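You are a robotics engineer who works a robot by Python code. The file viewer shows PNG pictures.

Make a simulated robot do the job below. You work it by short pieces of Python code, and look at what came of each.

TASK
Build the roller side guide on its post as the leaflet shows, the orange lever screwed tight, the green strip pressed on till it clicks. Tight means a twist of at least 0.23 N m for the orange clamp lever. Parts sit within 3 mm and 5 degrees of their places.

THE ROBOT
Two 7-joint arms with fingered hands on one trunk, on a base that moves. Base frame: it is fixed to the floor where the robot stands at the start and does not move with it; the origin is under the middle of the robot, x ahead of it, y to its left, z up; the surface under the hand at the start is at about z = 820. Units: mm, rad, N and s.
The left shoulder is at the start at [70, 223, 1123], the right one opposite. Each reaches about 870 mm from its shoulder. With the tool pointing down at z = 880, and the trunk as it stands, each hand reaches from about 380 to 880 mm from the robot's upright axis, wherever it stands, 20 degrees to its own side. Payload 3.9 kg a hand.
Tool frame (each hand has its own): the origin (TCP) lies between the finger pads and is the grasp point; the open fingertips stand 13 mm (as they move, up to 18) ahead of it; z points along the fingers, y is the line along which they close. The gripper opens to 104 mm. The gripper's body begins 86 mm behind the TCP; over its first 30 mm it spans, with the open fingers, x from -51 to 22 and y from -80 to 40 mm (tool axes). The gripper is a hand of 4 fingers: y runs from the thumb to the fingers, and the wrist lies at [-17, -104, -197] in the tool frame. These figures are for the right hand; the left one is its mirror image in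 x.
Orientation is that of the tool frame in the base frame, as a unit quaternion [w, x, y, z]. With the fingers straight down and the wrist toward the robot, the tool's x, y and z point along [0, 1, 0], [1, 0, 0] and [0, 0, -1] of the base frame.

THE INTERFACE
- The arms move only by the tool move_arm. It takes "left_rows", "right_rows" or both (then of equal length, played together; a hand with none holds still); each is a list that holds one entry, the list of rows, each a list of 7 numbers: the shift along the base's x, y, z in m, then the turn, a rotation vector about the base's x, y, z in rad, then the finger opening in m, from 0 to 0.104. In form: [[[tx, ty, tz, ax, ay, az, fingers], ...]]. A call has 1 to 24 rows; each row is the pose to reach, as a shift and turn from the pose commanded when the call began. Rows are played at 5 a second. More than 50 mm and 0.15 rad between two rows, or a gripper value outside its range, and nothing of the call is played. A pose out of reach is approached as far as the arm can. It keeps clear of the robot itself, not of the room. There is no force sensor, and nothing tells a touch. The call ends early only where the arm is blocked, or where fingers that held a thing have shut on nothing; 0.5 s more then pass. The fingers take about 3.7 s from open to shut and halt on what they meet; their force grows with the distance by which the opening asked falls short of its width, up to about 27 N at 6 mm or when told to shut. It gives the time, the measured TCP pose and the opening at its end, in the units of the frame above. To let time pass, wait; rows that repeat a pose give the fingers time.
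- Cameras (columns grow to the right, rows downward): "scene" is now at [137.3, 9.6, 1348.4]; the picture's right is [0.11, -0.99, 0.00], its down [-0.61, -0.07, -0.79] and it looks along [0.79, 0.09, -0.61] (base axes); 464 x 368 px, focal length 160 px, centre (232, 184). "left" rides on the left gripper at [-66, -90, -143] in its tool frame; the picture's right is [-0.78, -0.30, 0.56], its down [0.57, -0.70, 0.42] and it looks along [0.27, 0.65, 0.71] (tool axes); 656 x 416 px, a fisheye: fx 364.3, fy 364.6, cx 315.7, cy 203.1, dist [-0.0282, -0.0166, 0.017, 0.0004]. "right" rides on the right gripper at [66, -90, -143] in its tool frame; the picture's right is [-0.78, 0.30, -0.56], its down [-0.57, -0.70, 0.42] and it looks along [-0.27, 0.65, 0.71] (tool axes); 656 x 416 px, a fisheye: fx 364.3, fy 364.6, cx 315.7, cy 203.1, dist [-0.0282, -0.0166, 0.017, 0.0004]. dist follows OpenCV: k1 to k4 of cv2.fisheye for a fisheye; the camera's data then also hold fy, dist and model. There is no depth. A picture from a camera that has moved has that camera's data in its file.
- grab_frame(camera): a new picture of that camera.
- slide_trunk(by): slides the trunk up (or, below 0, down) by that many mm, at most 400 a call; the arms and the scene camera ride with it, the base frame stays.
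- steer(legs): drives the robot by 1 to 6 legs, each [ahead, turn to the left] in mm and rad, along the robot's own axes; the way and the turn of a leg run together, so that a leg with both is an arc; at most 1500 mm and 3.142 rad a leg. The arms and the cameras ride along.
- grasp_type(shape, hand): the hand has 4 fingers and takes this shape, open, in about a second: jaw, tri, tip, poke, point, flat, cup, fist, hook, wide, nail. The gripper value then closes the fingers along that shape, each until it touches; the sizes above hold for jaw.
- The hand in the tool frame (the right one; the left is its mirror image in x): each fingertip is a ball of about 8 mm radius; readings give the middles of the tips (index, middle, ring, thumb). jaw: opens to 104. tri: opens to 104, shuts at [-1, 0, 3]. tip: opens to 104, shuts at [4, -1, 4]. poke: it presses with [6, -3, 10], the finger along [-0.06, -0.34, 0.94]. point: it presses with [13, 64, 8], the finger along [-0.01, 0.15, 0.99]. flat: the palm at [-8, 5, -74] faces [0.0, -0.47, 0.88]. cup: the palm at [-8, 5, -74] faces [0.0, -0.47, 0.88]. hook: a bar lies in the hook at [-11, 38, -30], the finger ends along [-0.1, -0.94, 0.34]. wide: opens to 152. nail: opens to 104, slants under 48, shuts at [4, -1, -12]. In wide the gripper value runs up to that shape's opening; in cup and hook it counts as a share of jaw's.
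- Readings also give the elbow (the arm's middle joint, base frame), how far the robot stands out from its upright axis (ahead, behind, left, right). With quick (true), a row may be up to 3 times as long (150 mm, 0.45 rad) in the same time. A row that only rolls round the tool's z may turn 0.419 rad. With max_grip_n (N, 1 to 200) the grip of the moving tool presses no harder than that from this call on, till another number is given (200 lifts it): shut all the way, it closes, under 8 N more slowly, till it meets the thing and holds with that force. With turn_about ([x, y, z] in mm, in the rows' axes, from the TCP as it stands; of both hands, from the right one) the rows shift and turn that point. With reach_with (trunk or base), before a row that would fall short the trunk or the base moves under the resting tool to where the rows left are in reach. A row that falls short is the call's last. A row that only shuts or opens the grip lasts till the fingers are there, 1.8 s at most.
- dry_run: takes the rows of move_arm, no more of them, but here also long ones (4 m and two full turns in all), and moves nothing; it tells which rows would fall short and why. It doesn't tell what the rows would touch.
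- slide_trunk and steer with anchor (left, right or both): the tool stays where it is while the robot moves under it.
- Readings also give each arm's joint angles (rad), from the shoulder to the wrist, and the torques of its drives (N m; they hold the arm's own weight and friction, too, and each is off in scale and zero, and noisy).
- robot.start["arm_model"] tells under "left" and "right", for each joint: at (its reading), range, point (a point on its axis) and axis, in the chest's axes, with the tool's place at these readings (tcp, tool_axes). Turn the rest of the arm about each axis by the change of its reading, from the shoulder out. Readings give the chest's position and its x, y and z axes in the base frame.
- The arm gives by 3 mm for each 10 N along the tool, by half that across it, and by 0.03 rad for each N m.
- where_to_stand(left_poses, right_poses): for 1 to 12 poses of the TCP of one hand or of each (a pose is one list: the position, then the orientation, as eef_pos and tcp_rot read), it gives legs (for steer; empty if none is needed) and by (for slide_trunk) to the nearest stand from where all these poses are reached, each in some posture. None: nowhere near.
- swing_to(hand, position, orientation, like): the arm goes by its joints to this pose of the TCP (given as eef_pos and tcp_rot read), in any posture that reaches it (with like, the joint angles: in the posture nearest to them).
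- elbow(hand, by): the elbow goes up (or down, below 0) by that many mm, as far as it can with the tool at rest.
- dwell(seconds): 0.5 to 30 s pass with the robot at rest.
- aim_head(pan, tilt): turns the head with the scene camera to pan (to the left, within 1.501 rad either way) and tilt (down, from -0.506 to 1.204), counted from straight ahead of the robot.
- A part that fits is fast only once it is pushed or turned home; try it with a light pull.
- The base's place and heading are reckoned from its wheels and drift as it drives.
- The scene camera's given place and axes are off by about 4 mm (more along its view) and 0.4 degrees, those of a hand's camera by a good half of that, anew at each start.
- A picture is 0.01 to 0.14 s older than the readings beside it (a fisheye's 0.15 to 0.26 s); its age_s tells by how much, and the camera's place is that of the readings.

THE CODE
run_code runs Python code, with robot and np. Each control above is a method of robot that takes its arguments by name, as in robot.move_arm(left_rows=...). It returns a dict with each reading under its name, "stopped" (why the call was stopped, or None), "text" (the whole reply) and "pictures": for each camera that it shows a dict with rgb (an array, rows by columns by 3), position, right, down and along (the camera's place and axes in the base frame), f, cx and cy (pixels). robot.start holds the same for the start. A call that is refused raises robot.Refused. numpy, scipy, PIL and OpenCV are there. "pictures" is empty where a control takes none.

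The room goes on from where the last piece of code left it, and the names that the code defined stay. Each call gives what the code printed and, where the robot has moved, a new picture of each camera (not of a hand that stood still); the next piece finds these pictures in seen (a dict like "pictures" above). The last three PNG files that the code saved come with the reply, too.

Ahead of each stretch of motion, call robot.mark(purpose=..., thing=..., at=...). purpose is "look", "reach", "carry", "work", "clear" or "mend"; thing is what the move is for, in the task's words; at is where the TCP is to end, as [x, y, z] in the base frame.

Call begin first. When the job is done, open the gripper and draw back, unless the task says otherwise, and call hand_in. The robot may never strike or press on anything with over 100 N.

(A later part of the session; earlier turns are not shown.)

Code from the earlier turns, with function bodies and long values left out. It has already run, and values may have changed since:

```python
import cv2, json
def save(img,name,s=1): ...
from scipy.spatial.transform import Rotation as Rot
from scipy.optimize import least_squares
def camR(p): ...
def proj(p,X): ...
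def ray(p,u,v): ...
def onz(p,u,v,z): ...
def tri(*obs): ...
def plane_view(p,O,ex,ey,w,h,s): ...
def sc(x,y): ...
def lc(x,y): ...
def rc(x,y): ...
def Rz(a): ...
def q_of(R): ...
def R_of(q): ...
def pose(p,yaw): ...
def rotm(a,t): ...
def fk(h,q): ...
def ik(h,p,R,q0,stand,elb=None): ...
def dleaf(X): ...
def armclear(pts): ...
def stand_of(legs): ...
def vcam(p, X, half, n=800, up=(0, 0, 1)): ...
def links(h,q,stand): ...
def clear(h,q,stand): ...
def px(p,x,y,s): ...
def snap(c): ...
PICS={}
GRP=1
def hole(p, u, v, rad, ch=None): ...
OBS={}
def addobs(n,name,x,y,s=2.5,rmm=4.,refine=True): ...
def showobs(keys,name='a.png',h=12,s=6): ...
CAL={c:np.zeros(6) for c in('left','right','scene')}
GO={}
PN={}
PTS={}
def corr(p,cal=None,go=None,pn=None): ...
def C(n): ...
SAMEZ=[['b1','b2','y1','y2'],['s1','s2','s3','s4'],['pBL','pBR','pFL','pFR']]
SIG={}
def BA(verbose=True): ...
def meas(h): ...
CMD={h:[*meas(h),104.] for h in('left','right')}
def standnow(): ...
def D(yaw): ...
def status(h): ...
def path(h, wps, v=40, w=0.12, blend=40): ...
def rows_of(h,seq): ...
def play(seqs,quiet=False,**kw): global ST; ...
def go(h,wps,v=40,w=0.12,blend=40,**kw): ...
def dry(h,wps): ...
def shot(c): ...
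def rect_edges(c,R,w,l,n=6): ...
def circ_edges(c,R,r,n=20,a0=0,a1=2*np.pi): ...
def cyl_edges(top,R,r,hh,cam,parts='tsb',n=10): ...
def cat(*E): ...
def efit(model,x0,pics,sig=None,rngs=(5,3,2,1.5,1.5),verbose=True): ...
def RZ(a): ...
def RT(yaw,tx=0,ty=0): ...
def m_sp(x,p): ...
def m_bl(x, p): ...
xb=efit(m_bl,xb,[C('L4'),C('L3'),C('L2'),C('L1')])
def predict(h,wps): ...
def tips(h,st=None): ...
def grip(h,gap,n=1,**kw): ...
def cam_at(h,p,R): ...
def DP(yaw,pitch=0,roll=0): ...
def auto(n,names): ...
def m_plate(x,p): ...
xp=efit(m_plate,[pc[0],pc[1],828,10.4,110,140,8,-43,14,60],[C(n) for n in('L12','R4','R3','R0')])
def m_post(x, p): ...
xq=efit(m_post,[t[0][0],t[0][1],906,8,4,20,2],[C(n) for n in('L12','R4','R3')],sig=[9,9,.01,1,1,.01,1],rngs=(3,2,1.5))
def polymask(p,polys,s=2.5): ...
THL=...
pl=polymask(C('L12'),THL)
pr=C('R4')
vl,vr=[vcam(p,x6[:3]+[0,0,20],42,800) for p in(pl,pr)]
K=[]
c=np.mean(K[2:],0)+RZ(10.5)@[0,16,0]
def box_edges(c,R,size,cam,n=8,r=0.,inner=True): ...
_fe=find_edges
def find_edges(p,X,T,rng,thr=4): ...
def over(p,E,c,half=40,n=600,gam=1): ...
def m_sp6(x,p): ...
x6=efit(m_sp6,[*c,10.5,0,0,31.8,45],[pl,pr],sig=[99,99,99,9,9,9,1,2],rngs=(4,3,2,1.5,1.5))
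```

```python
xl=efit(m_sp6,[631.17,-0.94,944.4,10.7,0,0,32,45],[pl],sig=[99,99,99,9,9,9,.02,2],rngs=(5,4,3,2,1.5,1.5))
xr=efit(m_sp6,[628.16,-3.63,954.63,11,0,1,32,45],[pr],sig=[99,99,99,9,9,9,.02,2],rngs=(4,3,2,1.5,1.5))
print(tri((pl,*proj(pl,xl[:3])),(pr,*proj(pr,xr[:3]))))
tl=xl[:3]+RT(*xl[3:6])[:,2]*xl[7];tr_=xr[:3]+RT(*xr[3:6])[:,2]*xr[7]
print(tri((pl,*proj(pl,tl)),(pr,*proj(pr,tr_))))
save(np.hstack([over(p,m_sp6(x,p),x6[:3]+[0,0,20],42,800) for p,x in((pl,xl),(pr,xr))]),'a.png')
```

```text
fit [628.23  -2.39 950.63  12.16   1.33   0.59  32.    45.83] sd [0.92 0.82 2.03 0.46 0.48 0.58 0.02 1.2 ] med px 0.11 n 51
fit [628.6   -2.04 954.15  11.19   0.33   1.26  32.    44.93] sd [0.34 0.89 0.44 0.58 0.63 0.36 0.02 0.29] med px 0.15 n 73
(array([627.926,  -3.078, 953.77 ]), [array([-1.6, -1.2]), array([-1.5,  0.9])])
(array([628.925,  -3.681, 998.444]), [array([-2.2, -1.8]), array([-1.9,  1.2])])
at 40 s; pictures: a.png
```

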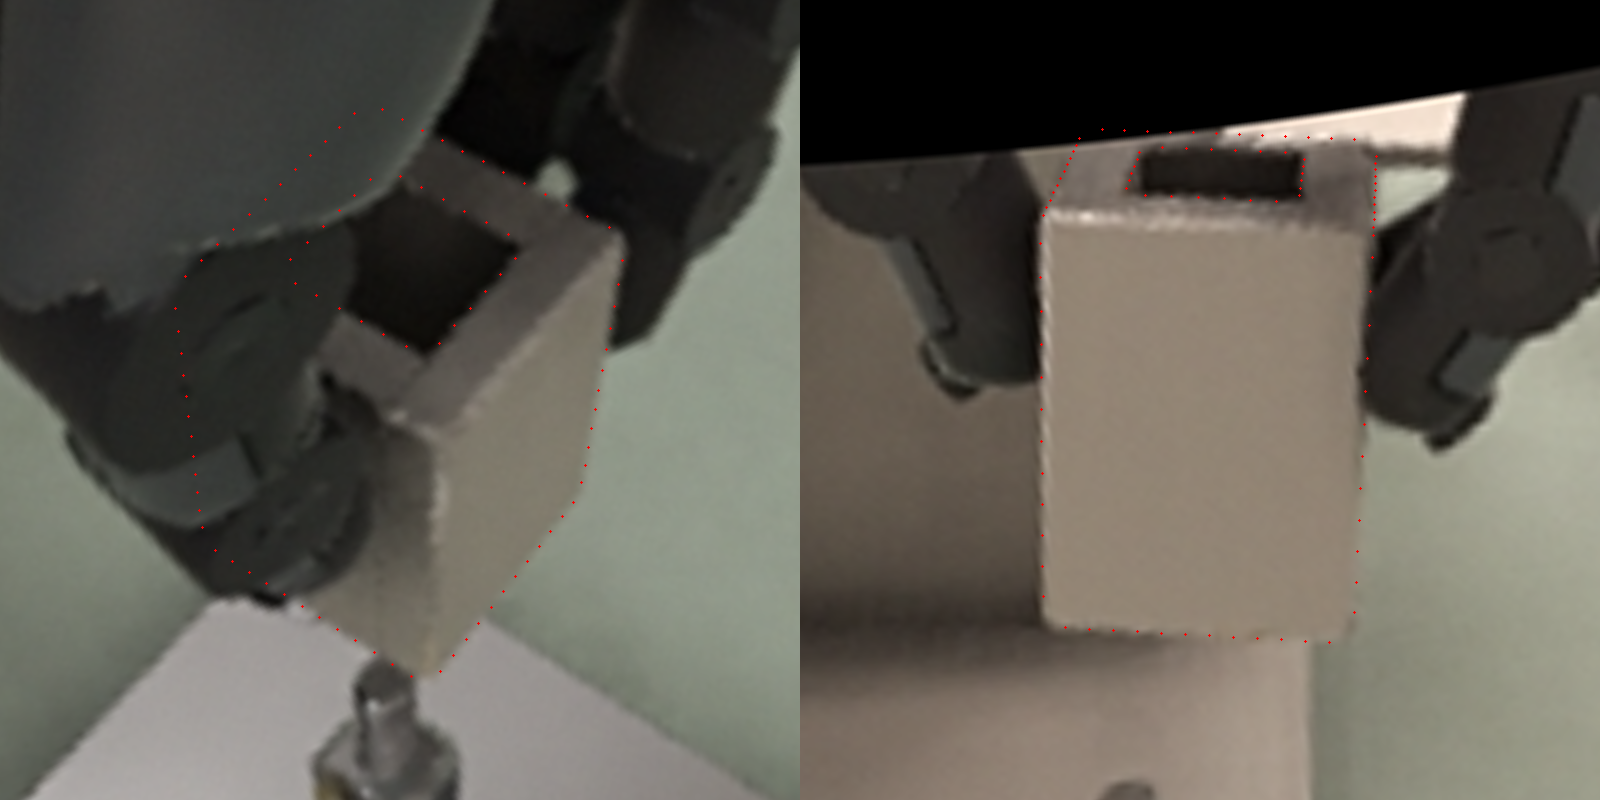

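```python
OBS[('L12','t_spb')]=tuple(proj(pl,xl[:3]));OBS[('R4','t_spb')]=tuple(proj(pr,xr[:3]))
OBS[('L12','t_spt')]=tuple(proj(pl,tl));OBS[('R4','t_spt')]=tuple(proj(pr,tr_))
addobs('L12','t_stud',937,769,refine=False);addobs('R4','t_stud',288,267,refine=False);SIG['t_stud']=1.
OBS.pop(('R4','y2'))
CAL={c:np.concatenate([CAL[c][:6],np.zeros(3)]) for c in CAL}
_corr=corr
def corr(p,cal=None,go=None,pn=None):
    cal=CAL[p['cam']] if cal is None else cal
    q=_corr(p,cal[:6],go,pn);q['f']=p['f']*(1+cal[6]);q['cx']=p['cx']+cal[7];q['cy']=p['cy']+cal[8]
    if 'fy' in p:q['fy']=p['fy']*(1+cal[6])
    return q
def BA(verbose=True):
    names=sorted({k for _,k in OBS});names=[k for k in names if sum(1 for o in OBS if o[1]==k)>=2]
    pn=sorted({n for n,_ in OBS});gs=sorted({PICS[n]['grp'] for n in pn}-{GRP});cs=['left','right']
    X0=[PTS[k] if k in PTS else tri(*[(C(n),*OBS[(n,kk)]) for n,kk in OBS if kk==k])[0] for k in names]
    sc_=np.array([2.,2.,3,.004,.004,.004,.007,1.5,1.5]);sp=np.array([.5,.5,.5,.0012,.0012,.0012]);sg=np.array([8,8,.015])
    def unp(x):
        cal={c:x[9*j:9*j+9]*sc_ for j,c in enumerate(cs)};i=18
        go={g:x[i+3*j:i+3*j+3]*sg for j,g in enumerate(gs)};i+=3*len(gs)
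        P_={n:x[i+6*j:i+6*j+6]*sp for j,n in enumerate(pn)};i+=6*len(pn)
        return cal,go,P_,dict(zip(names,x[i:].reshape(-1,3))),i
    by={n:[k for nn,k in OBS if nn==n and k in names] for n in pn}
    def f(x,rep=False):
        cal,go,P_,X,i=unp(x);e=[x[:i]]
        for n in pn:
            if not by[n]: continue
            p=PICS[n];q=corr(p,cal[p['cam']],go.get(p['grp'],np.zeros(3)),P_[n])
            d=proj(q,np.array([X[k] for k in by[n]]))-np.array([OBS[(n,k)] for k in by[n]])
            if rep: print(n,'rms %.2f'%np.sqrt((d**2).mean()),(P_[n]/sp).round(1),[(k,dd.round(1).tolist()) for k,dd in zip(by[n],d) if abs(dd).max()>.8])
            e.append((d/np.array([SIG.get(k,.25 if k[0] in 'bys' else .5) for k in by[n]])[:,None]).ravel())
        for G in SAMEZ:
            z=np.array([X[k][2] for k in G if k in X])
            if len(z): e.append((z-z.mean())/.2)
        return np.concatenate(e)
    x0=np.concatenate([np.concatenate([CAL[c]/sc_ for c in cs]),np.zeros(3*len(gs)+6*len(pn)),np.ravel(X0)])
    s=least_squares(f,x0,loss='soft_l1',f_scale=2.5,max_nfev=25)
    cal,go,P_,X,i=unp(s.x);CAL.update(cal);GO.clear();GO.update(go);PN.update(P_);PTS.update(X)
    if verbose:
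        f(s.x,True);sd=np.sqrt(np.diag(np.linalg.pinv(s.jac.T@s.jac)));print('cost',s.cost)
        for j,c in enumerate(cs):print(c,cal[c][:3],np.degrees(cal[c][3:6]),cal[c][6]*100,cal[c][7:],'+-',(sd[9*j:9*j+9]*sc_)[[0,1,2,6,7,8]])
        print(go)
        print({k:X[k].round(1).tolist() for k in names})
BA()
```

```text
L0 rms 0.30 [ 0.  -0.4 -0.7 -0.6  0.6 -0.4] []
L1 rms 0.31 [ 0.5  0.1  0.4 -0.3 -1.3  0.5] [('BR', [-0.3, -1.2])]
L11 rms 0.11 [ 1.2 -2.4  0.3 -0.9 -0.6 -0.4] []
L12 rms 0.29 [-0.2  0.1  4.7  0.6  0.2 -0.6] []
L2 rms 0.12 [-0.1 -0.1 -0.4  0.3  0.5  0.6] []
L3 rms 0.12 [ 1.6  0.6  0.3  0.3 -1.   0.4] []
L5 rms 0.08 [-1.3  0.6 -1.   0.5  0.7 -0.2] []
L8 rms 0.10 [-2.1 -0.6 -1.4 -0.2  0.9 -0.2] []
L9 rms 0.05 [ 0.   1.4  0.1  0.4 -0.   0.2] []
R0 rms 0.29 [-0.3  0.   0.3  0.7  1.4  0.1] [('BR', [-0.5, 0.9])]
R1 rms 0.12 [-0.3  0.2 -0.4  0.8  0.6  0.2] []
R2 rms 0.23 [ 0.3 -0.  -0.  -0.  -0.7 -0.3] []
R3 rms 0.18 [ 1.2  0.2  0.2  0.3 -1.2 -0.2] []
R4 rms 0.38 [-0.9 -0.4 -0.3  0.4 -1.1  0.1] []
cost 59.19987270681843
left [ 0.137 -0.238 -3.924] [-0.065 -0.113  0.028] -0.04922592471153971 [-0.194  0.267] +- [1.22  1.131 1.393 0.001 0.961 0.841]
right [-0.707  4.226 -2.411] [ 0.042  0.148 -0.233] -0.12370129625136493 [-0.513  1.173] +- [1.117 1.205 1.407 0.002 0.974 0.952]
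{0: array([-3.773, -1.835, -0.002])}
{'BR': [420.0, 109.4, 821.6], 'TR': [566.2, 144.8, 1084.7], 'b1': [917.1, 98.4, 856.7], 'b2': [765.7, 475.1, 856.7], 'pBL': [660.4, 54.4, 835.6], 'pBR': [680.7, -53.8, 835.6], 'pFL': [581.8, 39.5, 835.7], 'pFR': [602.2, -68.8, 835.5], 's1': [691.2, -186.2, 846.3], 's2': [699.2, -229.2, 846.3], 's3': [707.3, -272.9, 846.3], 't_spb': [628.1, -3.5, 954.2], 't_spt': [629.0, -4.1, 999.0], 't_stud': [621.5, -8.8, 927.9], 'y1': [749.3, 112.5, 856.6], 'y2': [653.9, 454.5, 856.7]}
at 40 s; pictures: none, as the robot has not moved
```

```python
import inspect
SP=np.array([1.1,1.1,1.1,.002,.002,.002]);SC=np.array([2.,2.,3,.004,.004,.004,.0005,.5,.5])
def BA(verbose=True):
    names=sorted({k for _,k in OBS});names=[k for k in names if sum(1 for o in OBS if o[1]==k)>=2]
    pn=sorted({n for n,_ in OBS});gs=sorted({PICS[n]['grp'] for n in pn}-{GRP});cs=['left','right']
    X0=[PTS[k] if k in PTS else tri(*[(C(n),*OBS[(n,kk)]) for n,kk in OBS if kk==k])[0] for k in names]
    sg=np.array([8,8,.015])
    def unp(x):
        cal={c:x[9*j:9*j+9]*SC for j,c in enumerate(cs)};i=18
        go={g:x[i+3*j:i+3*j+3]*sg for j,g in enumerate(gs)};i+=3*len(gs)
        P_={n:x[i+6*j:i+6*j+6]*SP for j,n in enumerate(pn)};i+=6*len(pn)
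        return cal,go,P_,dict(zip(names,x[i:].reshape(-1,3))),i
    by={n:[k for nn,k in OBS if nn==n and k in names] for n in pn}
    def f(x,rep=False):
        cal,go,P_,X,i=unp(x);e=[x[:i]]
        for n in pn:
            if not by[n]: continue
            p=PICS[n];q=corr(p,cal[p['cam']],go.get(p['grp'],np.zeros(3)),P_[n])
            d=proj(q,np.array([X[k] for k in by[n]]))-np.array([OBS[(n,k)] for k in by[n]])
            if rep: print(n,'rms %.2f'%np.sqrt((d**2).mean()),(P_[n]/SP).round(1),[(k,dd.round(1).tolist()) for k,dd in zip(by[n],d) if abs(dd).max()>.8])
            e.append((d/np.array([SIG.get(k,.25 if k[0] in 'bys' else .5) for k in by[n]])[:,None]).ravel())
        for G in SAMEZ:
            z=np.array([X[k][2] for k in G if k in X])
            if len(z): e.append((z-z.mean())/.2)
        return np.concatenate(e)
    x0=np.concatenate([np.concatenate([CAL[c]/SC for c in cs]),np.zeros(3*len(gs)+6*len(pn)),np.ravel(X0)])
    s=least_squares(f,x0,loss='soft_l1',f_scale=2.5,max_nfev=25)
    cal,go,P_,X,i=unp(s.x);CAL.update(cal);GO.clear();GO.update(go);PN.update(P_);PTS.update(X)
    if verbose:
        f(s.x,True);print('cost',s.cost)
        for j,c in enumerate(cs):print(c,cal[c][:3],np.degrees(cal[c][3:6]))
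        print(go);print({k:X[k].round(1).tolist() for k in names})
SIG['t_spb']=SIG['t_spt']=.3
BA()
pl=polymask(C('L12'),THL);pr=C('R4')
x6=efit(m_sp6,[*PTS['t_spb'],11.5,.5,1,32,45],[pl,pr],sig=[99,99,99,9,9,9,1,2],rngs=(3,2,1.5,1.5))
xq=efit(m_post,xq,[pl,pr],sig=[9,9,.01,1,1,.01,1],rngs=(3,2,1.5))
xp=efit(m_plate,[*xp[:6],10,*xp[7:]],[pl,pr],rngs=(3,2,1.5))
save(np.hstack([over(p,cat(m_sp6(x6,p),m_post(xq,p)),x6[:3]-[0,0,10],65,800) for p in(pl,pr)]),'a.png')
```

```text
L0 rms 0.24 [ 0.1 -0.2 -0.4 -0.5  0.2 -0.3] []
L1 rms 0.30 [ 0.4  0.2  0.4 -0.3 -0.8  0.2] [('BR', [-0.3, -1.2])]
L11 rms 0.03 [ 0.5 -1.2  0.1 -0.4 -0.2 -0.2] []
L12 rms 0.28 [-0.   0.4  3.   0.6  0.4 -0.5] []
L2 rms 0.09 [ 0.1 -0.1 -0.5  0.3  0.1  0.7] []
L3 rms 0.03 [ 0.8  0.3  0.2  0.1 -0.4  0.2] []
L5 rms 0.02 [-0.9  0.2 -0.5  0.2  0.4 -0.1] []
L8 rms 0.04 [-1.1 -0.4 -1.1 -0.1  0.4 -0.1] []
L9 rms 0.01 [-0.1  0.6 -0.   0.2  0.   0.1] []
R0 rms 0.24 [-0.3 -0.2  0.6  0.7  1.2  0.2] []
R1 rms 0.11 [-0.4  0.2 -0.1  0.7  0.3  0.2] []
R2 rms 0.23 [ 0.3  0.5 -0.1  0.1 -0.4 -0.1] []
R3 rms 0.16 [ 1.1  0.  -0.   0.  -0.8 -0. ] []
R4 rms 0.33 [-0.5 -0.5 -0.6  0.5 -1.8 -0.4] [('t_stud', [0.8, -0.4])]
cost 37.99402467937638
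left [-0.118 -0.38  -2.634] [-0.041 -0.016  0.005]
right [-0.534  2.945 -2.178] [ 0.098  0.19  -0.246]
{0: array([-3.439, -1.277, -0.002])}
{'BR': [420.7, 110.1, 821.8], 'TR': [567.2, 145.7, 1084.5], 'b1': [917.7, 99.0, 856.2], 'b2': [766.1, 475.3, 856.2], 'pBL': [661.1, 55.0, 835.2], 'pBR': [681.4, -53.0, 835.3], 'pFL': [582.6, 40.2, 835.3], 'pFR': [602.9, -68.0, 835.2], 's1': [691.8, -185.4, 846.1], 's2': [699.8, -228.4, 846.1], 's3': [707.9, -272.1, 846.1], 't_spb': [628.8, -2.7, 954.0], 't_spt': [629.6, -3.4, 998.9], 't_stud': [622.2, -8.0, 927.6], 'y1': [750.0, 113.2, 856.2], 'y2': [654.8, 454.8, 856.2]}
fit [628.57  -2.73 954.24  12.11   0.78   1.28  31.91  44.73] sd [0.11 0.12 0.11 0.33 0.19 0.18 0.12 0.15] med px 0.19 n 124
fit [622.09  -8.28 906.     8.07   3.8   20.     3.65] sd [0.08 0.11 0.01 0.13 0.1  0.01 0.51] med px 0.20 n 76
fit [632.41  -5.71 830.77  10.69 106.69 137.15  -0.19 -46.32  14.35  59.85] sd [0.06 0.1  0.15 0.07 0.12 0.19 0.3  0.12 0.2  0.24] med px 0.21 n 228
at 40 s; pictures: a.png
```

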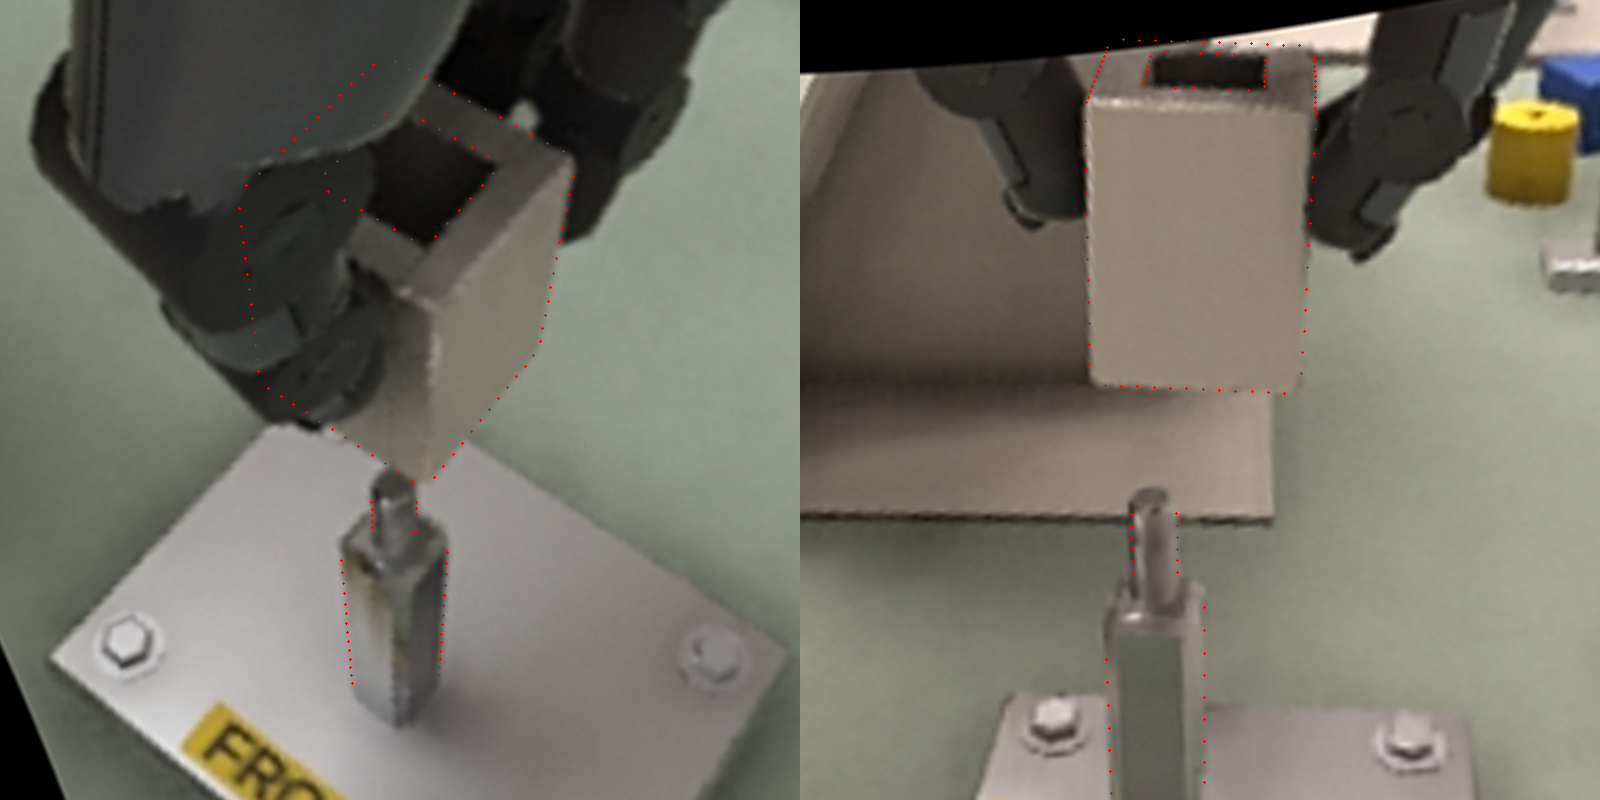

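```python
POST=xq[:2].copy();YAW=10.6
def hand_for(h,po,Ro,pt,Rt_):
    # commanded pose that takes the held part from (po,Ro) to (pt,Rt_)
    M=Rot.from_matrix(Rt_@Ro.T);return np.asarray(pt)+M.apply(CMD[h][0]-np.asarray(po)),M*CMD[h][1]
p1,R1_=hand_for('left',x6[:3],RT(*x6[3:6]),[*POST,914],RZ(YAW))
robot.mark(purpose="carry",thing="spacer",at=(p1-[0,0,83]).tolist())
ST=robot.elbow(hand='left',by=70)
go('left',[(p1+[0,0,25],R1_,None),(p1,None,None)],v=10,blend=5)
predict('left',[(p1-[0,0,83],None,None)])
```

```text
left t 43.2 stopped None pos [623.9 -10.7 941.5] ypr [ 9.09 -1.23 -0.91] err [ 1.1  0.5 -0.3] [ 0.1  -0.09  0.09] gap 26.7
   tips [[-9.2, 21.0, 4.2], [10.5, 20.9, 3.9], [29.7, -3.9, -65.0], [0.2, -21.8, 3.1]]
   q [ 1.328  0.089 -1.808  1.566  0.639 -1.442  2.208] tau [14.07, 1.07, 8.84, 0.47, -1.32, -0.13, 0.07] elbow [524.6, 317.2, 1267.3] chest [ 168.7  161.5 1350.1   -0. ] clear [129. 107. 157. 234.]
pred left min clear [ 84.  75. 125. 225.] end [ 84.  75. 125. 225.] q [ 1.2  -0.03 -1.95  1.31  0.57 -1.29  2.24] elbow [ 500.  296. 1226.] err 0.0
at 43 s; pictures: scene, left
```

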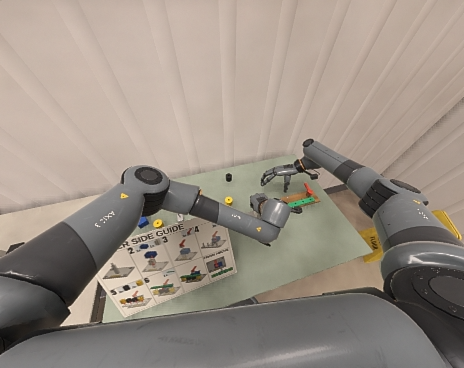

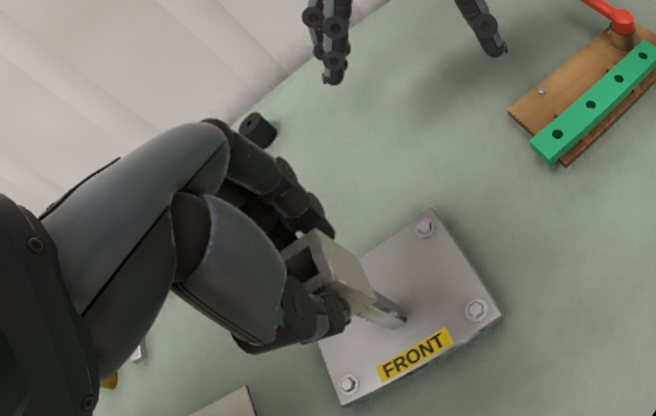

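```python
def m_static(p,post=True):
    R=RZ(xp[3]);E=[rect_edges(xp[:3],R,xp[4],xp[5],16),rect_edges(xp[:3]+R@[xp[7],0,0.1],R,xp[8],xp[9],8)]
    if post:E.append(m_post(xq,p))
    return cat(*E)
def loc(n,E,prior,pts=(),mask=None,sig=(.7,.7,.7,.0015,.0015,.0015),rngs=(4,3,2,1.5)):
    p=PICS[n];x=np.array(prior,float);sig=np.array(sig);PN[n]=x
    for rng in rngs:
        q=corr(p,pn=x)
        if mask: q=polymask(q,mask)
        X,T=E(q);e_,nn,ok=find_edges(q,X,T,rng)
        U=np.array([hole(p,*proj(q,PTS[k]),max(1.6,4.2*364/np.linalg.norm(PTS[k]-q['position']))) for k in pts]).reshape(-1,2)
        XP=np.array([PTS[k] for k in pts]).reshape(-1,3)
        def f(y):
            q=corr(p,pn=y*sig)
            return np.concatenate([((proj(q,X)-e_)*nn).sum(1)[ok]/.6,np.repeat((proj(q,XP)-U).ravel()/.6,4),np.repeat((y-prior/sig)/5,25)])
        s=least_squares(f,x/sig,loss='cauchy',f_scale=rng*.6);x=s.x*sig
    PN[n]=x;print('loc',n,x[:3].round(2),(x[3:]*1000).round(1),'med %.2f'%(np.median(abs(s.fun[:ok.sum()]))*.6),ok.sum(),(proj(corr(p,pn=x),XP)-U).round(1).tolist())
    return polymask(C(n),mask) if mask else C(n)
def same_pose(n,ref):
    # PN that gives picture n the corrected pose of ref
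    a=corr(PICS[n],pn=np.zeros(6));b=C(ref)
    return np.concatenate([b['position']-a['position'],Rot.from_matrix(camR(b)@camR(a).T).as_rotvec()])
a=shot('left');b=shot('right')
HL=[[(0,400),(520,280),(720,380),(850,580),(950,750),(880,840),(640,890),(0,1040)]]
loc(a,m_static,PN['L12'],['s1','s2'],HL);pr=loc(b,m_static,same_pose(b,'R4'),['y1'],sig=(.3,.3,.3,.001,.001,.001))
pl=polymask(C(a),THL)
x7=efit(m_sp6,[*POST,914,YAW,0,0,31.9,44.7],[pl,pr],sig=[99,99,99,9,9,9,.1,.2],rngs=(4,3,2,1.5,1.5))
print(x7[:2]-POST)
save(np.hstack([over(p,cat(m_sp6(x7,p),m_static(p)),x7[:3]-[0,0,10],65,800) for p in(pl,pr)]),'a.png')
```

```text
pic L13
pic R5
loc L13 [-1.41  0.5   0.42] [ 0.   2.2 -0.6] med 0.24 98 [[0.3, -0.3], [-0.0, 0.2]]
loc R5 [-0.02 -0.17 -0.45] [ 1.3 -3.6 -1.4] med 0.25 117 [[-0.0, 0.1]]
fit [621.4   -8.6  910.33  10.88  -0.52   1.45  31.86  44.76] sd [0.12 0.12 0.19 0.32 0.19 0.22 0.09 0.17] med px 0.34 n 125
[-0.687 -0.321]
at 43 s; pictures: a.png
```

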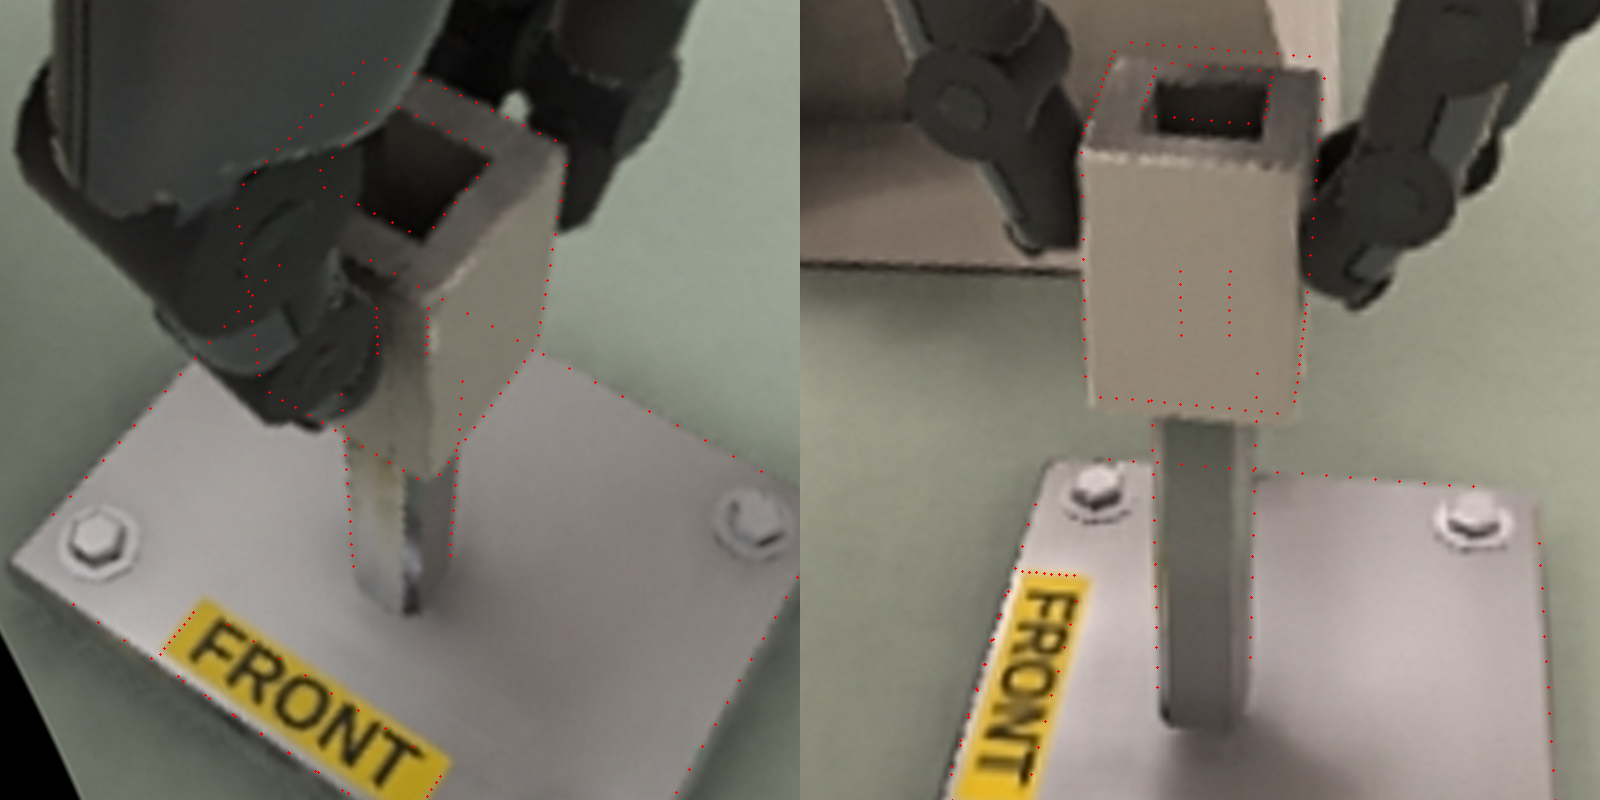

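```python
def rest():
    global ST
    ST=robot.dwell(seconds=0.5)
rest();status('left');a=shot('left');b=shot('right')
for k in [k for k in OBS if k[1] in('t_spb','t_spt')]: del OBS[k]
STALE={'L3':4,'L5':2,'L9':4,'L11':5,'L12':7,'R3':2,'L2':2,'R2':2}
SP=np.array([.5,.5,.5,.0012,.0012,.0012])
def BA(verbose=True):
    names=sorted({k for _,k in OBS});names=[k for k in names if sum(1 for o in OBS if o[1]==k)>=2]
    pn=sorted({n for n,_ in OBS});gs=sorted({PICS[n]['grp'] for n in pn}-{GRP});cs=['left','right']
    X0=[PTS[k] if k in PTS else tri(*[(C(n),*OBS[(n,kk)]) for n,kk in OBS if kk==k])[0] for k in names]
    sg=np.array([8,8,.015]);sp={n:SP*np.array([STALE.get(n,1)]*3+[STALE.get(n,1)**.5]*3) for n in pn}
    def unp(x):
        cal={c:x[9*j:9*j+9]*SC for j,c in enumerate(cs)};i=18
        go={g:x[i+3*j:i+3*j+3]*sg for j,g in enumerate(gs)};i+=3*len(gs)
        P_={n:x[i+6*j:i+6*j+6]*sp[n] for j,n in enumerate(pn)};i+=6*len(pn)
        return cal,go,P_,dict(zip(names,x[i:].reshape(-1,3))),i
    by={n:[k for nn,k in OBS if nn==n and k in names] for n in pn}
    def f(x,rep=False):
        cal,go,P_,X,i=unp(x);e=[x[:i]]
        for n in pn:
            if not by[n]: continue
            p=PICS[n];q=corr(p,cal[p['cam']],go.get(p['grp'],np.zeros(3)),P_[n])
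            d=proj(q,np.array([X[k] for k in by[n]]))-np.array([OBS[(n,k)] for k in by[n]])
            if rep: print(n,'rms %.2f'%np.sqrt((d**2).mean()),(P_[n]*[1,1,1,1e3,1e3,1e3]).round(1),[(k,dd.round(1).tolist()) for k,dd in zip(by[n],d) if abs(dd).max()>.8])
            e.append((d/np.array([SIG.get(k,.25 if k[0] in 'bys' else .5) for k in by[n]])[:,None]).ravel())
        for G in SAMEZ:
            z=np.array([X[k][2] for k in G if k in X])
            if len(z): e.append((z-z.mean())/.2)
        return np.concatenate(e)
    x0=np.concatenate([np.concatenate([CAL[c]/SC for c in cs]),np.zeros(3*len(gs)+6*len(pn)),np.ravel(X0)])
    s=least_squares(f,x0,loss='soft_l1',f_scale=2.5,max_nfev=25)
    cal,go,P_,X,i=unp(s.x);CAL.update(cal);GO.clear();GO.update(go);PN.update(P_);PTS.update(X)
    if verbose:
        f(s.x,True);print('cost',s.cost)
        for j,c in enumerate(cs):print(c,cal[c][:3],np.degrees(cal[c][3:6]))
        print(go);print({k:X[k].round(1).tolist() for k in names})
auto(a,['s1','s2','s3','b1']);auto(b,['y1'])
OBS[(a,'s4')]=hole(PICS[a],*proj(C(a),2*PTS['s3']-PTS['s2']),4)
for k in('pFL','pFR','pBL','pBR'): OBS[(b,k)]=OBS[('R4',k)]
print(OBS[(b,'y1')],OBS[('R4','y1')])
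save(PICS[a]['rgb'][180:416,300:540],'a.png',5)
```

```text
left t 43.7 stopped None pos [623.9 -10.7 941.2] ypr [ 9.09 -1.23 -0.91] err [ 1.1  0.5 -0.6] [ 0.1  -0.09  0.09] gap 26.7
   tips [[-9.2, 21.0, 4.2], [10.5, 20.9, 3.9], [29.7, -3.9, -65.0], [0.2, -21.8, 3.1]]
   q [ 1.326  0.087 -1.81   1.566  0.639 -1.44   2.208] tau [14.7, 1.04, 8.5, 0.79, -1.44, -0.28, 0.13] elbow [524.6, 317.2, 1267.3] chest [ 168.7  161.5 1350.1   -0. ] clear [129. 107. 157. 234.]
pic L14
pic R6
L14 s1 [-0.8 -0.9]; L14 s2 [-0.5 -1.1]; L14 s3 [-0.8 -0.8]; L14 b1 [ 0.  -0.5]; 
R6 y1 [-1.1 -0.2]; 
(260.77739807580184, 138.54907869093137) (261.0326870964982, 138.39183241017977)
at 44 s; pictures: scene, a.png
```

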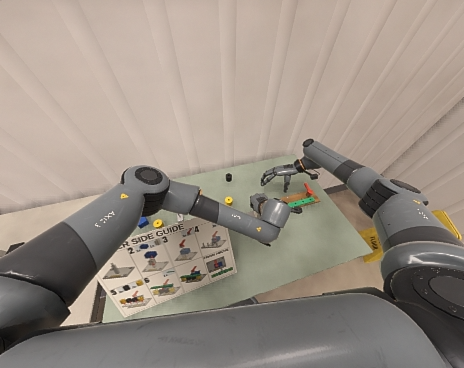

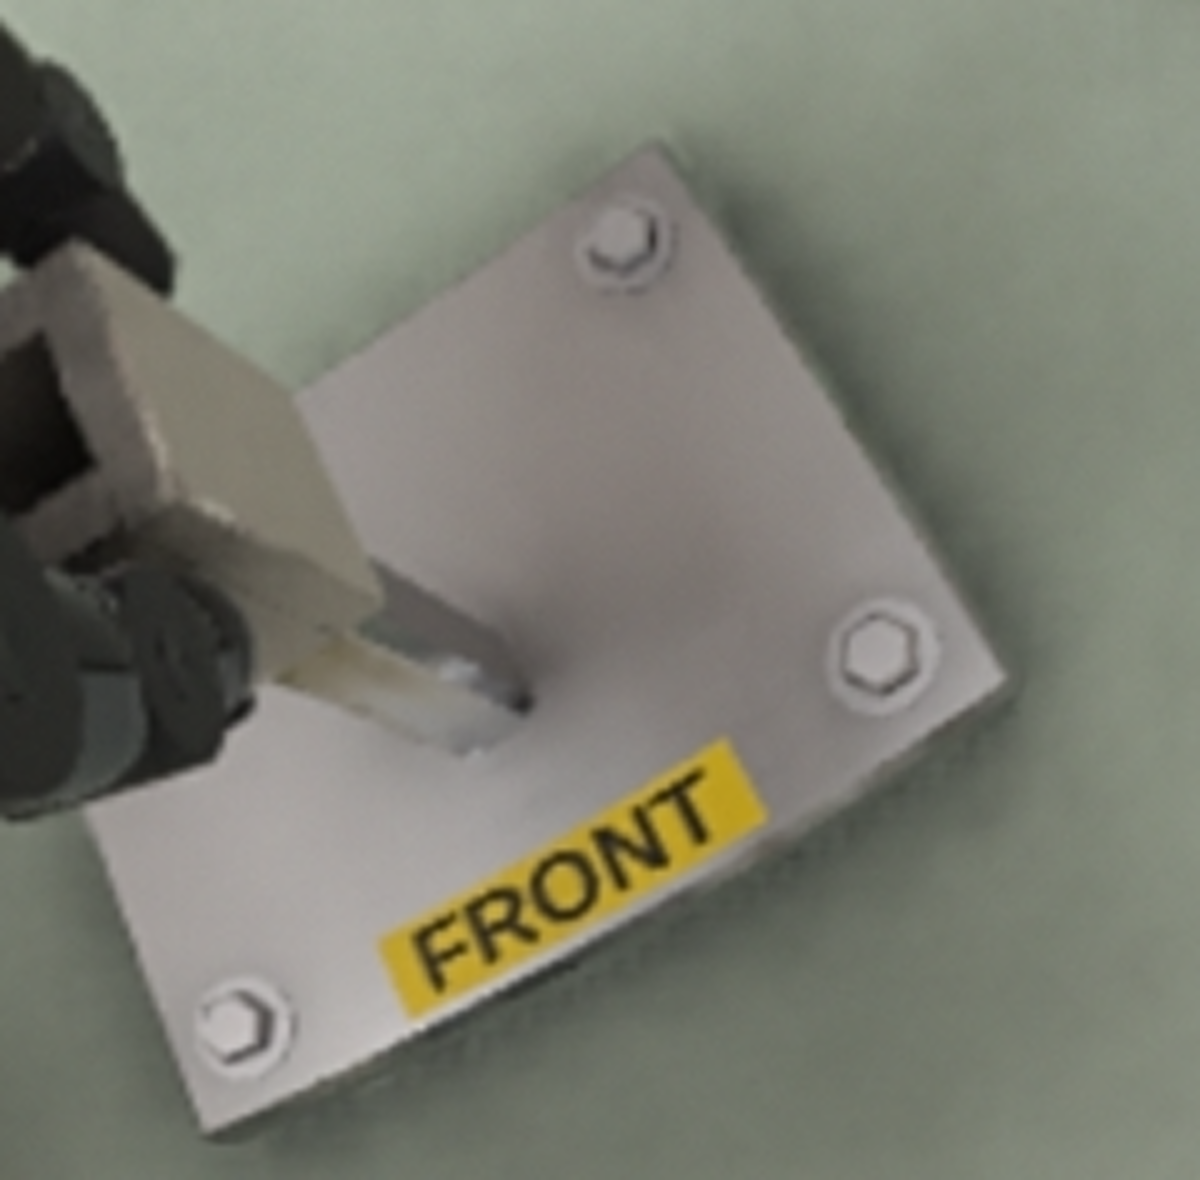

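```python
for k,(x,y) in dict(pFL=(231,1024),pFR=(877,651),pBR=(619,236)).items(): OBS[('L14',k)]=(300+(x+.5)/5-.5,180+(y+.5)/5-.5)
for k in('pFL','pFR','pBL','pBR'): OBS[('R6',k)]=tuple(np.array(OBS[('R4',k)])+[-.25,.15])
BA(False)
pl=polymask(C('L14'),THL);pr=C('R6')
xl=efit(m_sp6,[*POST,910,YAW,0,0,32,45],[pl],sig=[99,99,99,9,9,9,.02,.3],rngs=(5,4,3,2,1.5,1.5))
xr=efit(m_sp6,[*POST,909,YAW,0,0,32,45],[pr],sig=[99,99,99,9,9,9,.02,.3],rngs=(5,4,3,2,1.5,1.5))
for n,p,x in(('L14',pl,xl),('R6',pr,xr)):
    OBS[(n,'t_spb')]=tuple(proj(p,x[:3]));OBS[(n,'t_spt')]=tuple(proj(p,x[:3]+RT(*x[3:6])[:,2]*x[7]))
PTS.pop('t_spb');PTS.pop('t_spt')
print(tri((pl,*OBS[('L14','t_spb')]),(pr,*OBS[('R6','t_spb')])))
BA()
pl=polymask(C('L14'),THL);pr=C('R6')
def m_plate(x,p):
    R=RZ(x[3]);return cat(rect_edges(x[:3],R,x[4],x[5],16),rect_edges(x[:3]+R@[x[7],0,0.1],R,x[8],x[9],8))
xp=efit(m_plate,xp,[polymask(C('L14'),HL),pr,polymask(C('L12'),HL),C('R3')],sig=[9]*10,rngs=(3,2,1.5))
xq=efit(m_post,xq,[polymask(C('L14'),HL),polymask(pr,[[(200,0),(420,0),(420,360),(200,360)]])],sig=[9,9,.01,.2,.01,.01,.3],rngs=(3,2,1.5))
x7=efit(m_sp6,[*PTS['t_spb'],YAW,0,0,31.9,44.7],[pl,pr],sig=[99,99,99,9,9,9,.1,.2],rngs=(3,2,1.5,1.5))
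POST=xq[:2].copy();print(x7[:2]-POST)
save(np.hstack([over(p,cat(m_sp6(x7,p),m_static(p)),x7[:3]-[0,0,10],65,800) for p in(pl,pr)]),'a.png')
```

```text
fit [618.95 -10.94 913.54  10.02   0.6    0.45  32.    45.03] sd [0.38 0.28 0.74 0.42 0.26 0.33 0.02 0.29] med px 0.22 n 49
fit [621.43  -7.8  907.59  10.36   0.39   1.12  32.    45.25] sd [0.27 0.91 0.67 0.48 0.52 0.25 0.02 0.25] med px 0.25 n 90
(array([621.59 ,  -8.317, 907.96 ]), [array([-0., -0.]), array([-0.,  0.])])
L0 rms 0.33 [ 0.1 -0.2 -0.1 -0.5  0.8 -0.6] []
L1 rms 0.30 [ 0.3  0.1  0.4 -0.1 -1.3  0.4] [('BR', [-0.3, -1.1])]
L11 rms 0.01 [ 1.6 -1.2  0.5 -0.3 -0.4 -0.1] []
L12 rms 0.15 [ 0.4  0.3  3.4  1.9  0.2 -1.2] []
L14 rms 0.15 [-0.4 -0.  -0.   0.1 -0.1  0. ] []
L2 rms 0.09 [ 0.   0.1 -0.4  0.7  0.5  0.9] []
L3 rms 0.02 [ 1.7  0.5  0.4  0.1 -0.7  0.3] []
L5 rms 0.01 [-0.1  0.2 -0.2  0.2  0.1  0. ] []
L8 rms 0.04 [-0.4 -0.2 -0.2 -0.1  0.5 -0.1] []
L9 rms 0.01 [ 0.9  1.   0.6  0.2 -0.3  0.1] []
R0 rms 0.27 [-0.4 -0.  -0.1  0.5  1.1  0.5] []
R1 rms 0.14 [-0.1  0.1 -0.1  0.6  0.1  0.5] []
R2 rms 0.25 [ 0.7  0.5 -0.3 -0.4 -1.5 -0.4] []
R3 rms 0.20 [ 0.7  0.1 -0.2  0.1 -1.7  0.1] []
R4 rms 0.20 [-0.1 -0.1  0.1 -0.1 -0.1 -0.2] []
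R6 rms 0.19 [ 0.3  0.1  0.2  0.  -0.1 -0.5] []
cost 34.774081587337314
left [ 0.69   0.871 -3.835] [ 0.019 -0.096 -0.071]
right [ 1.083  2.824 -3.299] [ 0.097  0.068 -0.233]
{0: array([-3.555, -1.371, -0.003])}
{'BR': [420.1, 110.0, 821.8], 'TR': [566.8, 145.4, 1084.9], 'b1': [917.5, 98.9, 856.9], 'b2': [765.7, 475.4, 857.0], 'pBL': [660.8, 54.9, 836.3], 'pBR': [681.1, -53.5, 836.3], 'pFL': [582.1, 39.9, 836.4], 'pFR': [602.5, -68.4, 836.2], 's1': [691.6, -185.9, 846.1], 's2': [699.7, -229.2, 846.1], 's3': [707.8, -272.8, 846.1], 's4': [715.9, -316.1, 846.1], 't_spb': [621.4, -8.2, 908.0], 't_spt': [622.4, -8.1, 953.2], 't_stud': [621.7, -8.4, 928.9], 'y1': [749.8, 113.1, 856.9], 'y2': [654.2, 454.8, 856.9]}
fit [631.59  -6.66 832.02  10.55 106.51 136.75  -0.19 -46.15  14.14  60.01] sd [0.05 0.08 0.1  0.06 0.09 0.14 9.   0.08 0.12 0.15] med px 0.16 n 349
fit [621.72  -8.94 906.     8.09   3.8   20.     3.59] sd [0.09 0.13 0.01 0.07 0.01 0.01 0.26] med px 0.17 n 39
fit [622.    -9.05 908.62  10.31  -0.5    0.63  31.91  44.83] sd [0.12 0.11 0.14 0.31 0.18 0.21 0.08 0.14] med px 0.25 n 138
[ 0.28 -0.11]
at 44 s; pictures: a.png
```

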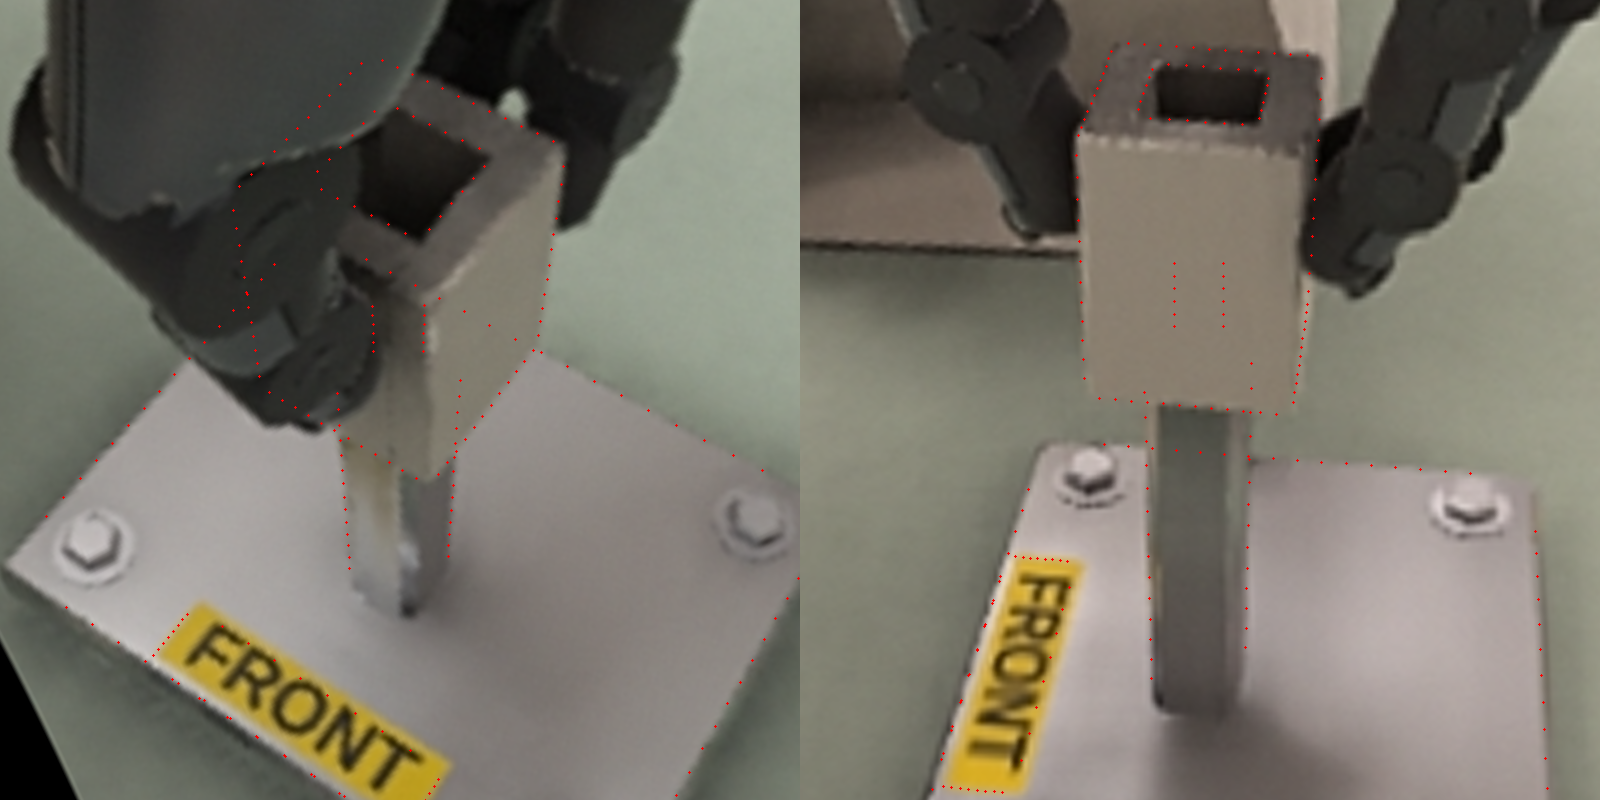

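```python
def shift(n0,n1,box):
    x0,y0,x1,y1=box;g0,g1=[cv2.cvtColor(PICS[n]['rgb'],cv2.COLOR_RGB2GRAY) for n in(n0,n1)];m=14
    r=cv2.matchTemplate(g1[y0-m:y1+m,x0-m:x1+m],g0[y0:y1,x0:x1],cv2.TM_CCOEFF_NORMED);_,mx,_,l=cv2.minMaxLoc(r);return np.array(l)-m,round(mx,2)
p1=CMD['left'][0]+[-.2,0,0]
go('left',[(p1-[0,0,12],None,None)],v=4)
a=shot('left');s=shift('L14',a,(295,228,345,280));print(s)
if abs(s[0]).max()<=1 and abs(meas('left')[0][2]-CMD['left'][0][2])<2:
    go('left',[(p1-[0.2,0,77],None,None)],v=10);rest()
    a=shot('left');print(shift('L14',a,(295,228,345,280)))
b=shot('right')
save(np.hstack([over(C(n),None,[*POST,865],65,800) for n in(a,b)]),'a.png')
```

```text
left t 44.8 stopped None pos [622.3 -11.5 930.4] ypr [ 9.18 -1.23 -0.91] err [-0.3 -0.3  0.6] [ 0.1  -0.09  0.18] gap 26.7
   tips [[-9.2, 21.0, 4.2], [10.5, 20.9, 3.9], [29.7, -3.9, -65.0], [0.2, -21.8, 3.1]]
   q [ 1.307  0.073 -1.826  1.532  0.625 -1.422  2.21 ] tau [14.31, 1.45, 8.27, 0.64, -1.54, -0.31, 0.13] elbow [522.6, 315.5, 1260.8] chest [ 168.6  161.4 1350.1   -0. ] clear [121. 100. 152. 232.]
pic L15
(array([0, 0]), 0.99)
left t 46.8 stopped None pos [623.  -10.3 865.1] ypr [ 9.09 -1.23 -0.91] err [0.6 0.9 0.3] [ 0.1  -0.09  0.09] gap 26.7
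   tips [[-9.2, 21.0, 4.2], [10.5, 20.9, 3.9], [29.7, -3.9, -65.0], [0.2, -21.8, 3.1]]
   q [ 1.21  -0.023 -1.93   1.335  0.567 -1.309  2.238] tau [12.26, 0.73, 6.62, 0.62, -1.18, -0.16, 0.2] elbow [500.6, 299.5, 1226.6] chest [ 168.6  161.4 1350.4   -0. ] clear [ 87.  77. 129. 226.]
pic L16
(array([1, 1]), 0.79)
pic R7
at 47 s; pictures: scene, left, a.png
```

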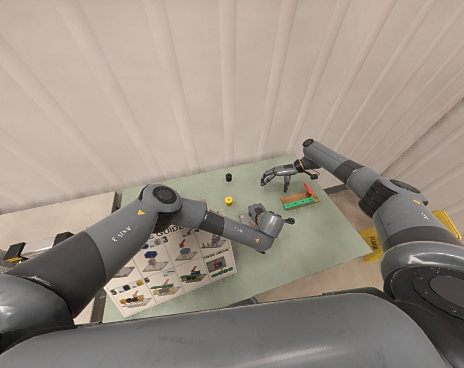

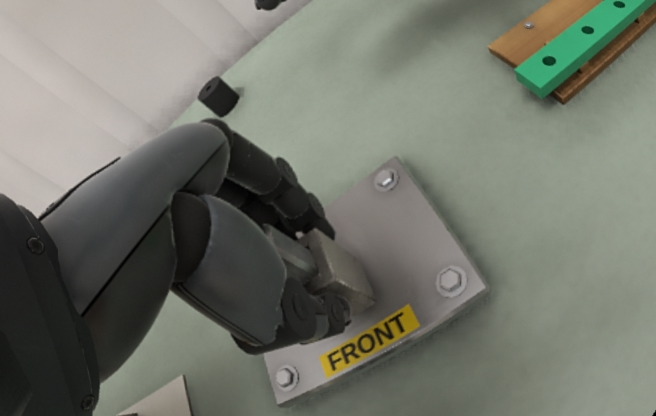

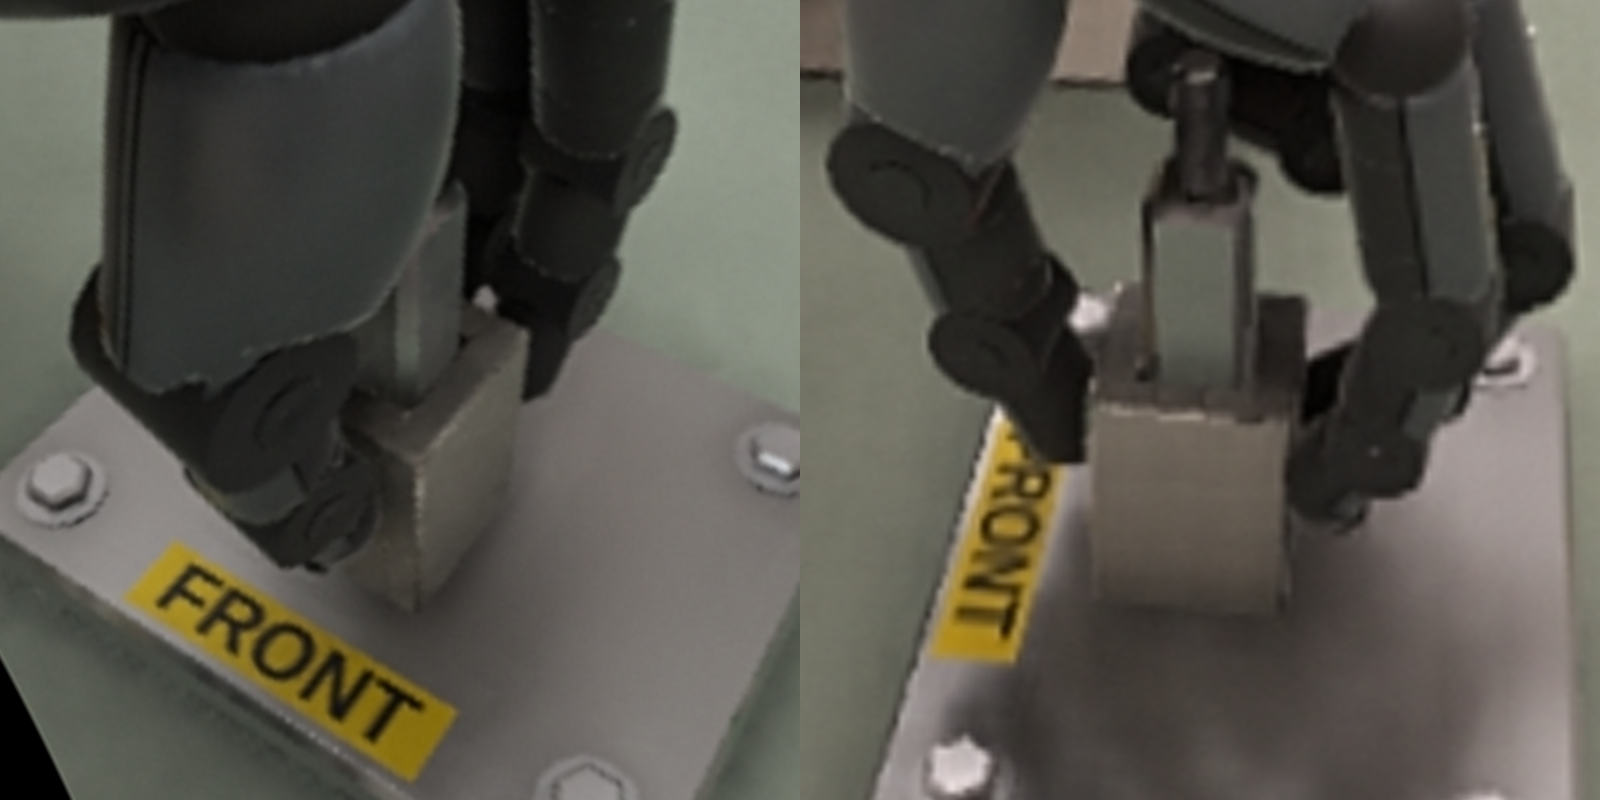

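```python
xb=efit(m_bl,xb,[C('L5'),C('L8'),C('L2'),C('L1')])
gb=xb[:3]+RZ(xb[3])@[0,-5,-7];print(gb)
p1=CMD['left'][0]
wp=[(p1+[0,0,110],D(10),62),([760,150,1020],D(-5),None),([750,450,1020],D(-40),None),(gb+[0,0,100],D(xb[3]),None),(gb+[0,0,35],None,62)]
if predict('left',wp+[(gb,None,None)])>70:
    robot.mark(purpose="clear",thing="spacer",at=(p1+[0,0,110]).tolist())
    grip('left',52)
    robot.mark(purpose="reach",thing="blue block",at=gb.tolist())
    go('left',wp,v=40,blend=40);rest();a=shot('left')
    save(over(C(a),m_bl(xb,C(a)),xb[:3],60,800),'a.png')
```

```text
fit [697.58 551.34 857.71 -55.47  43.21  61.03  36.39  17.58  12.66] sd [0.07 0.05 0.21 0.12 0.1  0.17 0.66 0.1  0.11] med px 0.24 n 318
[693.463 548.508 850.706]
pred left min clear [ 95.  82.  84. 120.] end [172. 123. 165. 151.] q [ 1.16  1.15 -2.32  1.25  0.57  0.57  0.74] elbow [ 438.  605. 1325.] err 0.0
left t 48.8 stopped None pos [622.1 -10.8 864.3] ypr [ 9.09 -1.23 -0.91] err [-0.3  0.4 -0.5] [ 0.1  -0.09  0.09] gap 51.5
   tips [[-10.4, 34.0, 4.1], [11.5, 33.9, 4.2], [29.7, -7.3, -55.5], [0.1, -35.3, 2.6]]
   q [ 1.208 -0.024 -1.932  1.332  0.567 -1.307  2.238] tau [13.72, -0.63, 7.38, 1.05, -1.31, -0.25, 0.09] elbow [500.6, 299.5, 1226.6] chest [ 169.   162.5 1349.5   -0. ] clear [ 85.  76. 127. 225.]
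left t 54.2 stopped None pos [693.6 549.3 885.7] ypr [-55.67  -0.15  -0.29] err [ 0.1  0.8 -0. ] [-0.29  0.15 -0.2 ] gap 61.3
   tips [[-9.9, 38.2, 4.0], [10.9, 37.5, 4.2], [30.1, -6.7, -54.5], [-0.2, -40.5, 3.2]]
   q [ 1.114  1.283 -2.14   1.307  0.251  0.559  0.962] tau [14.11, 9.1, 5.56, -2.77, 0.42, 0.56, 0.01] elbow [407.8, 624.6, 1334.8] chest [ 168.7  162.7 1350.    -0. ] clear [196. 140. 169. 135.]
pic L17
at 55 s; pictures: scene, left, a.png
```

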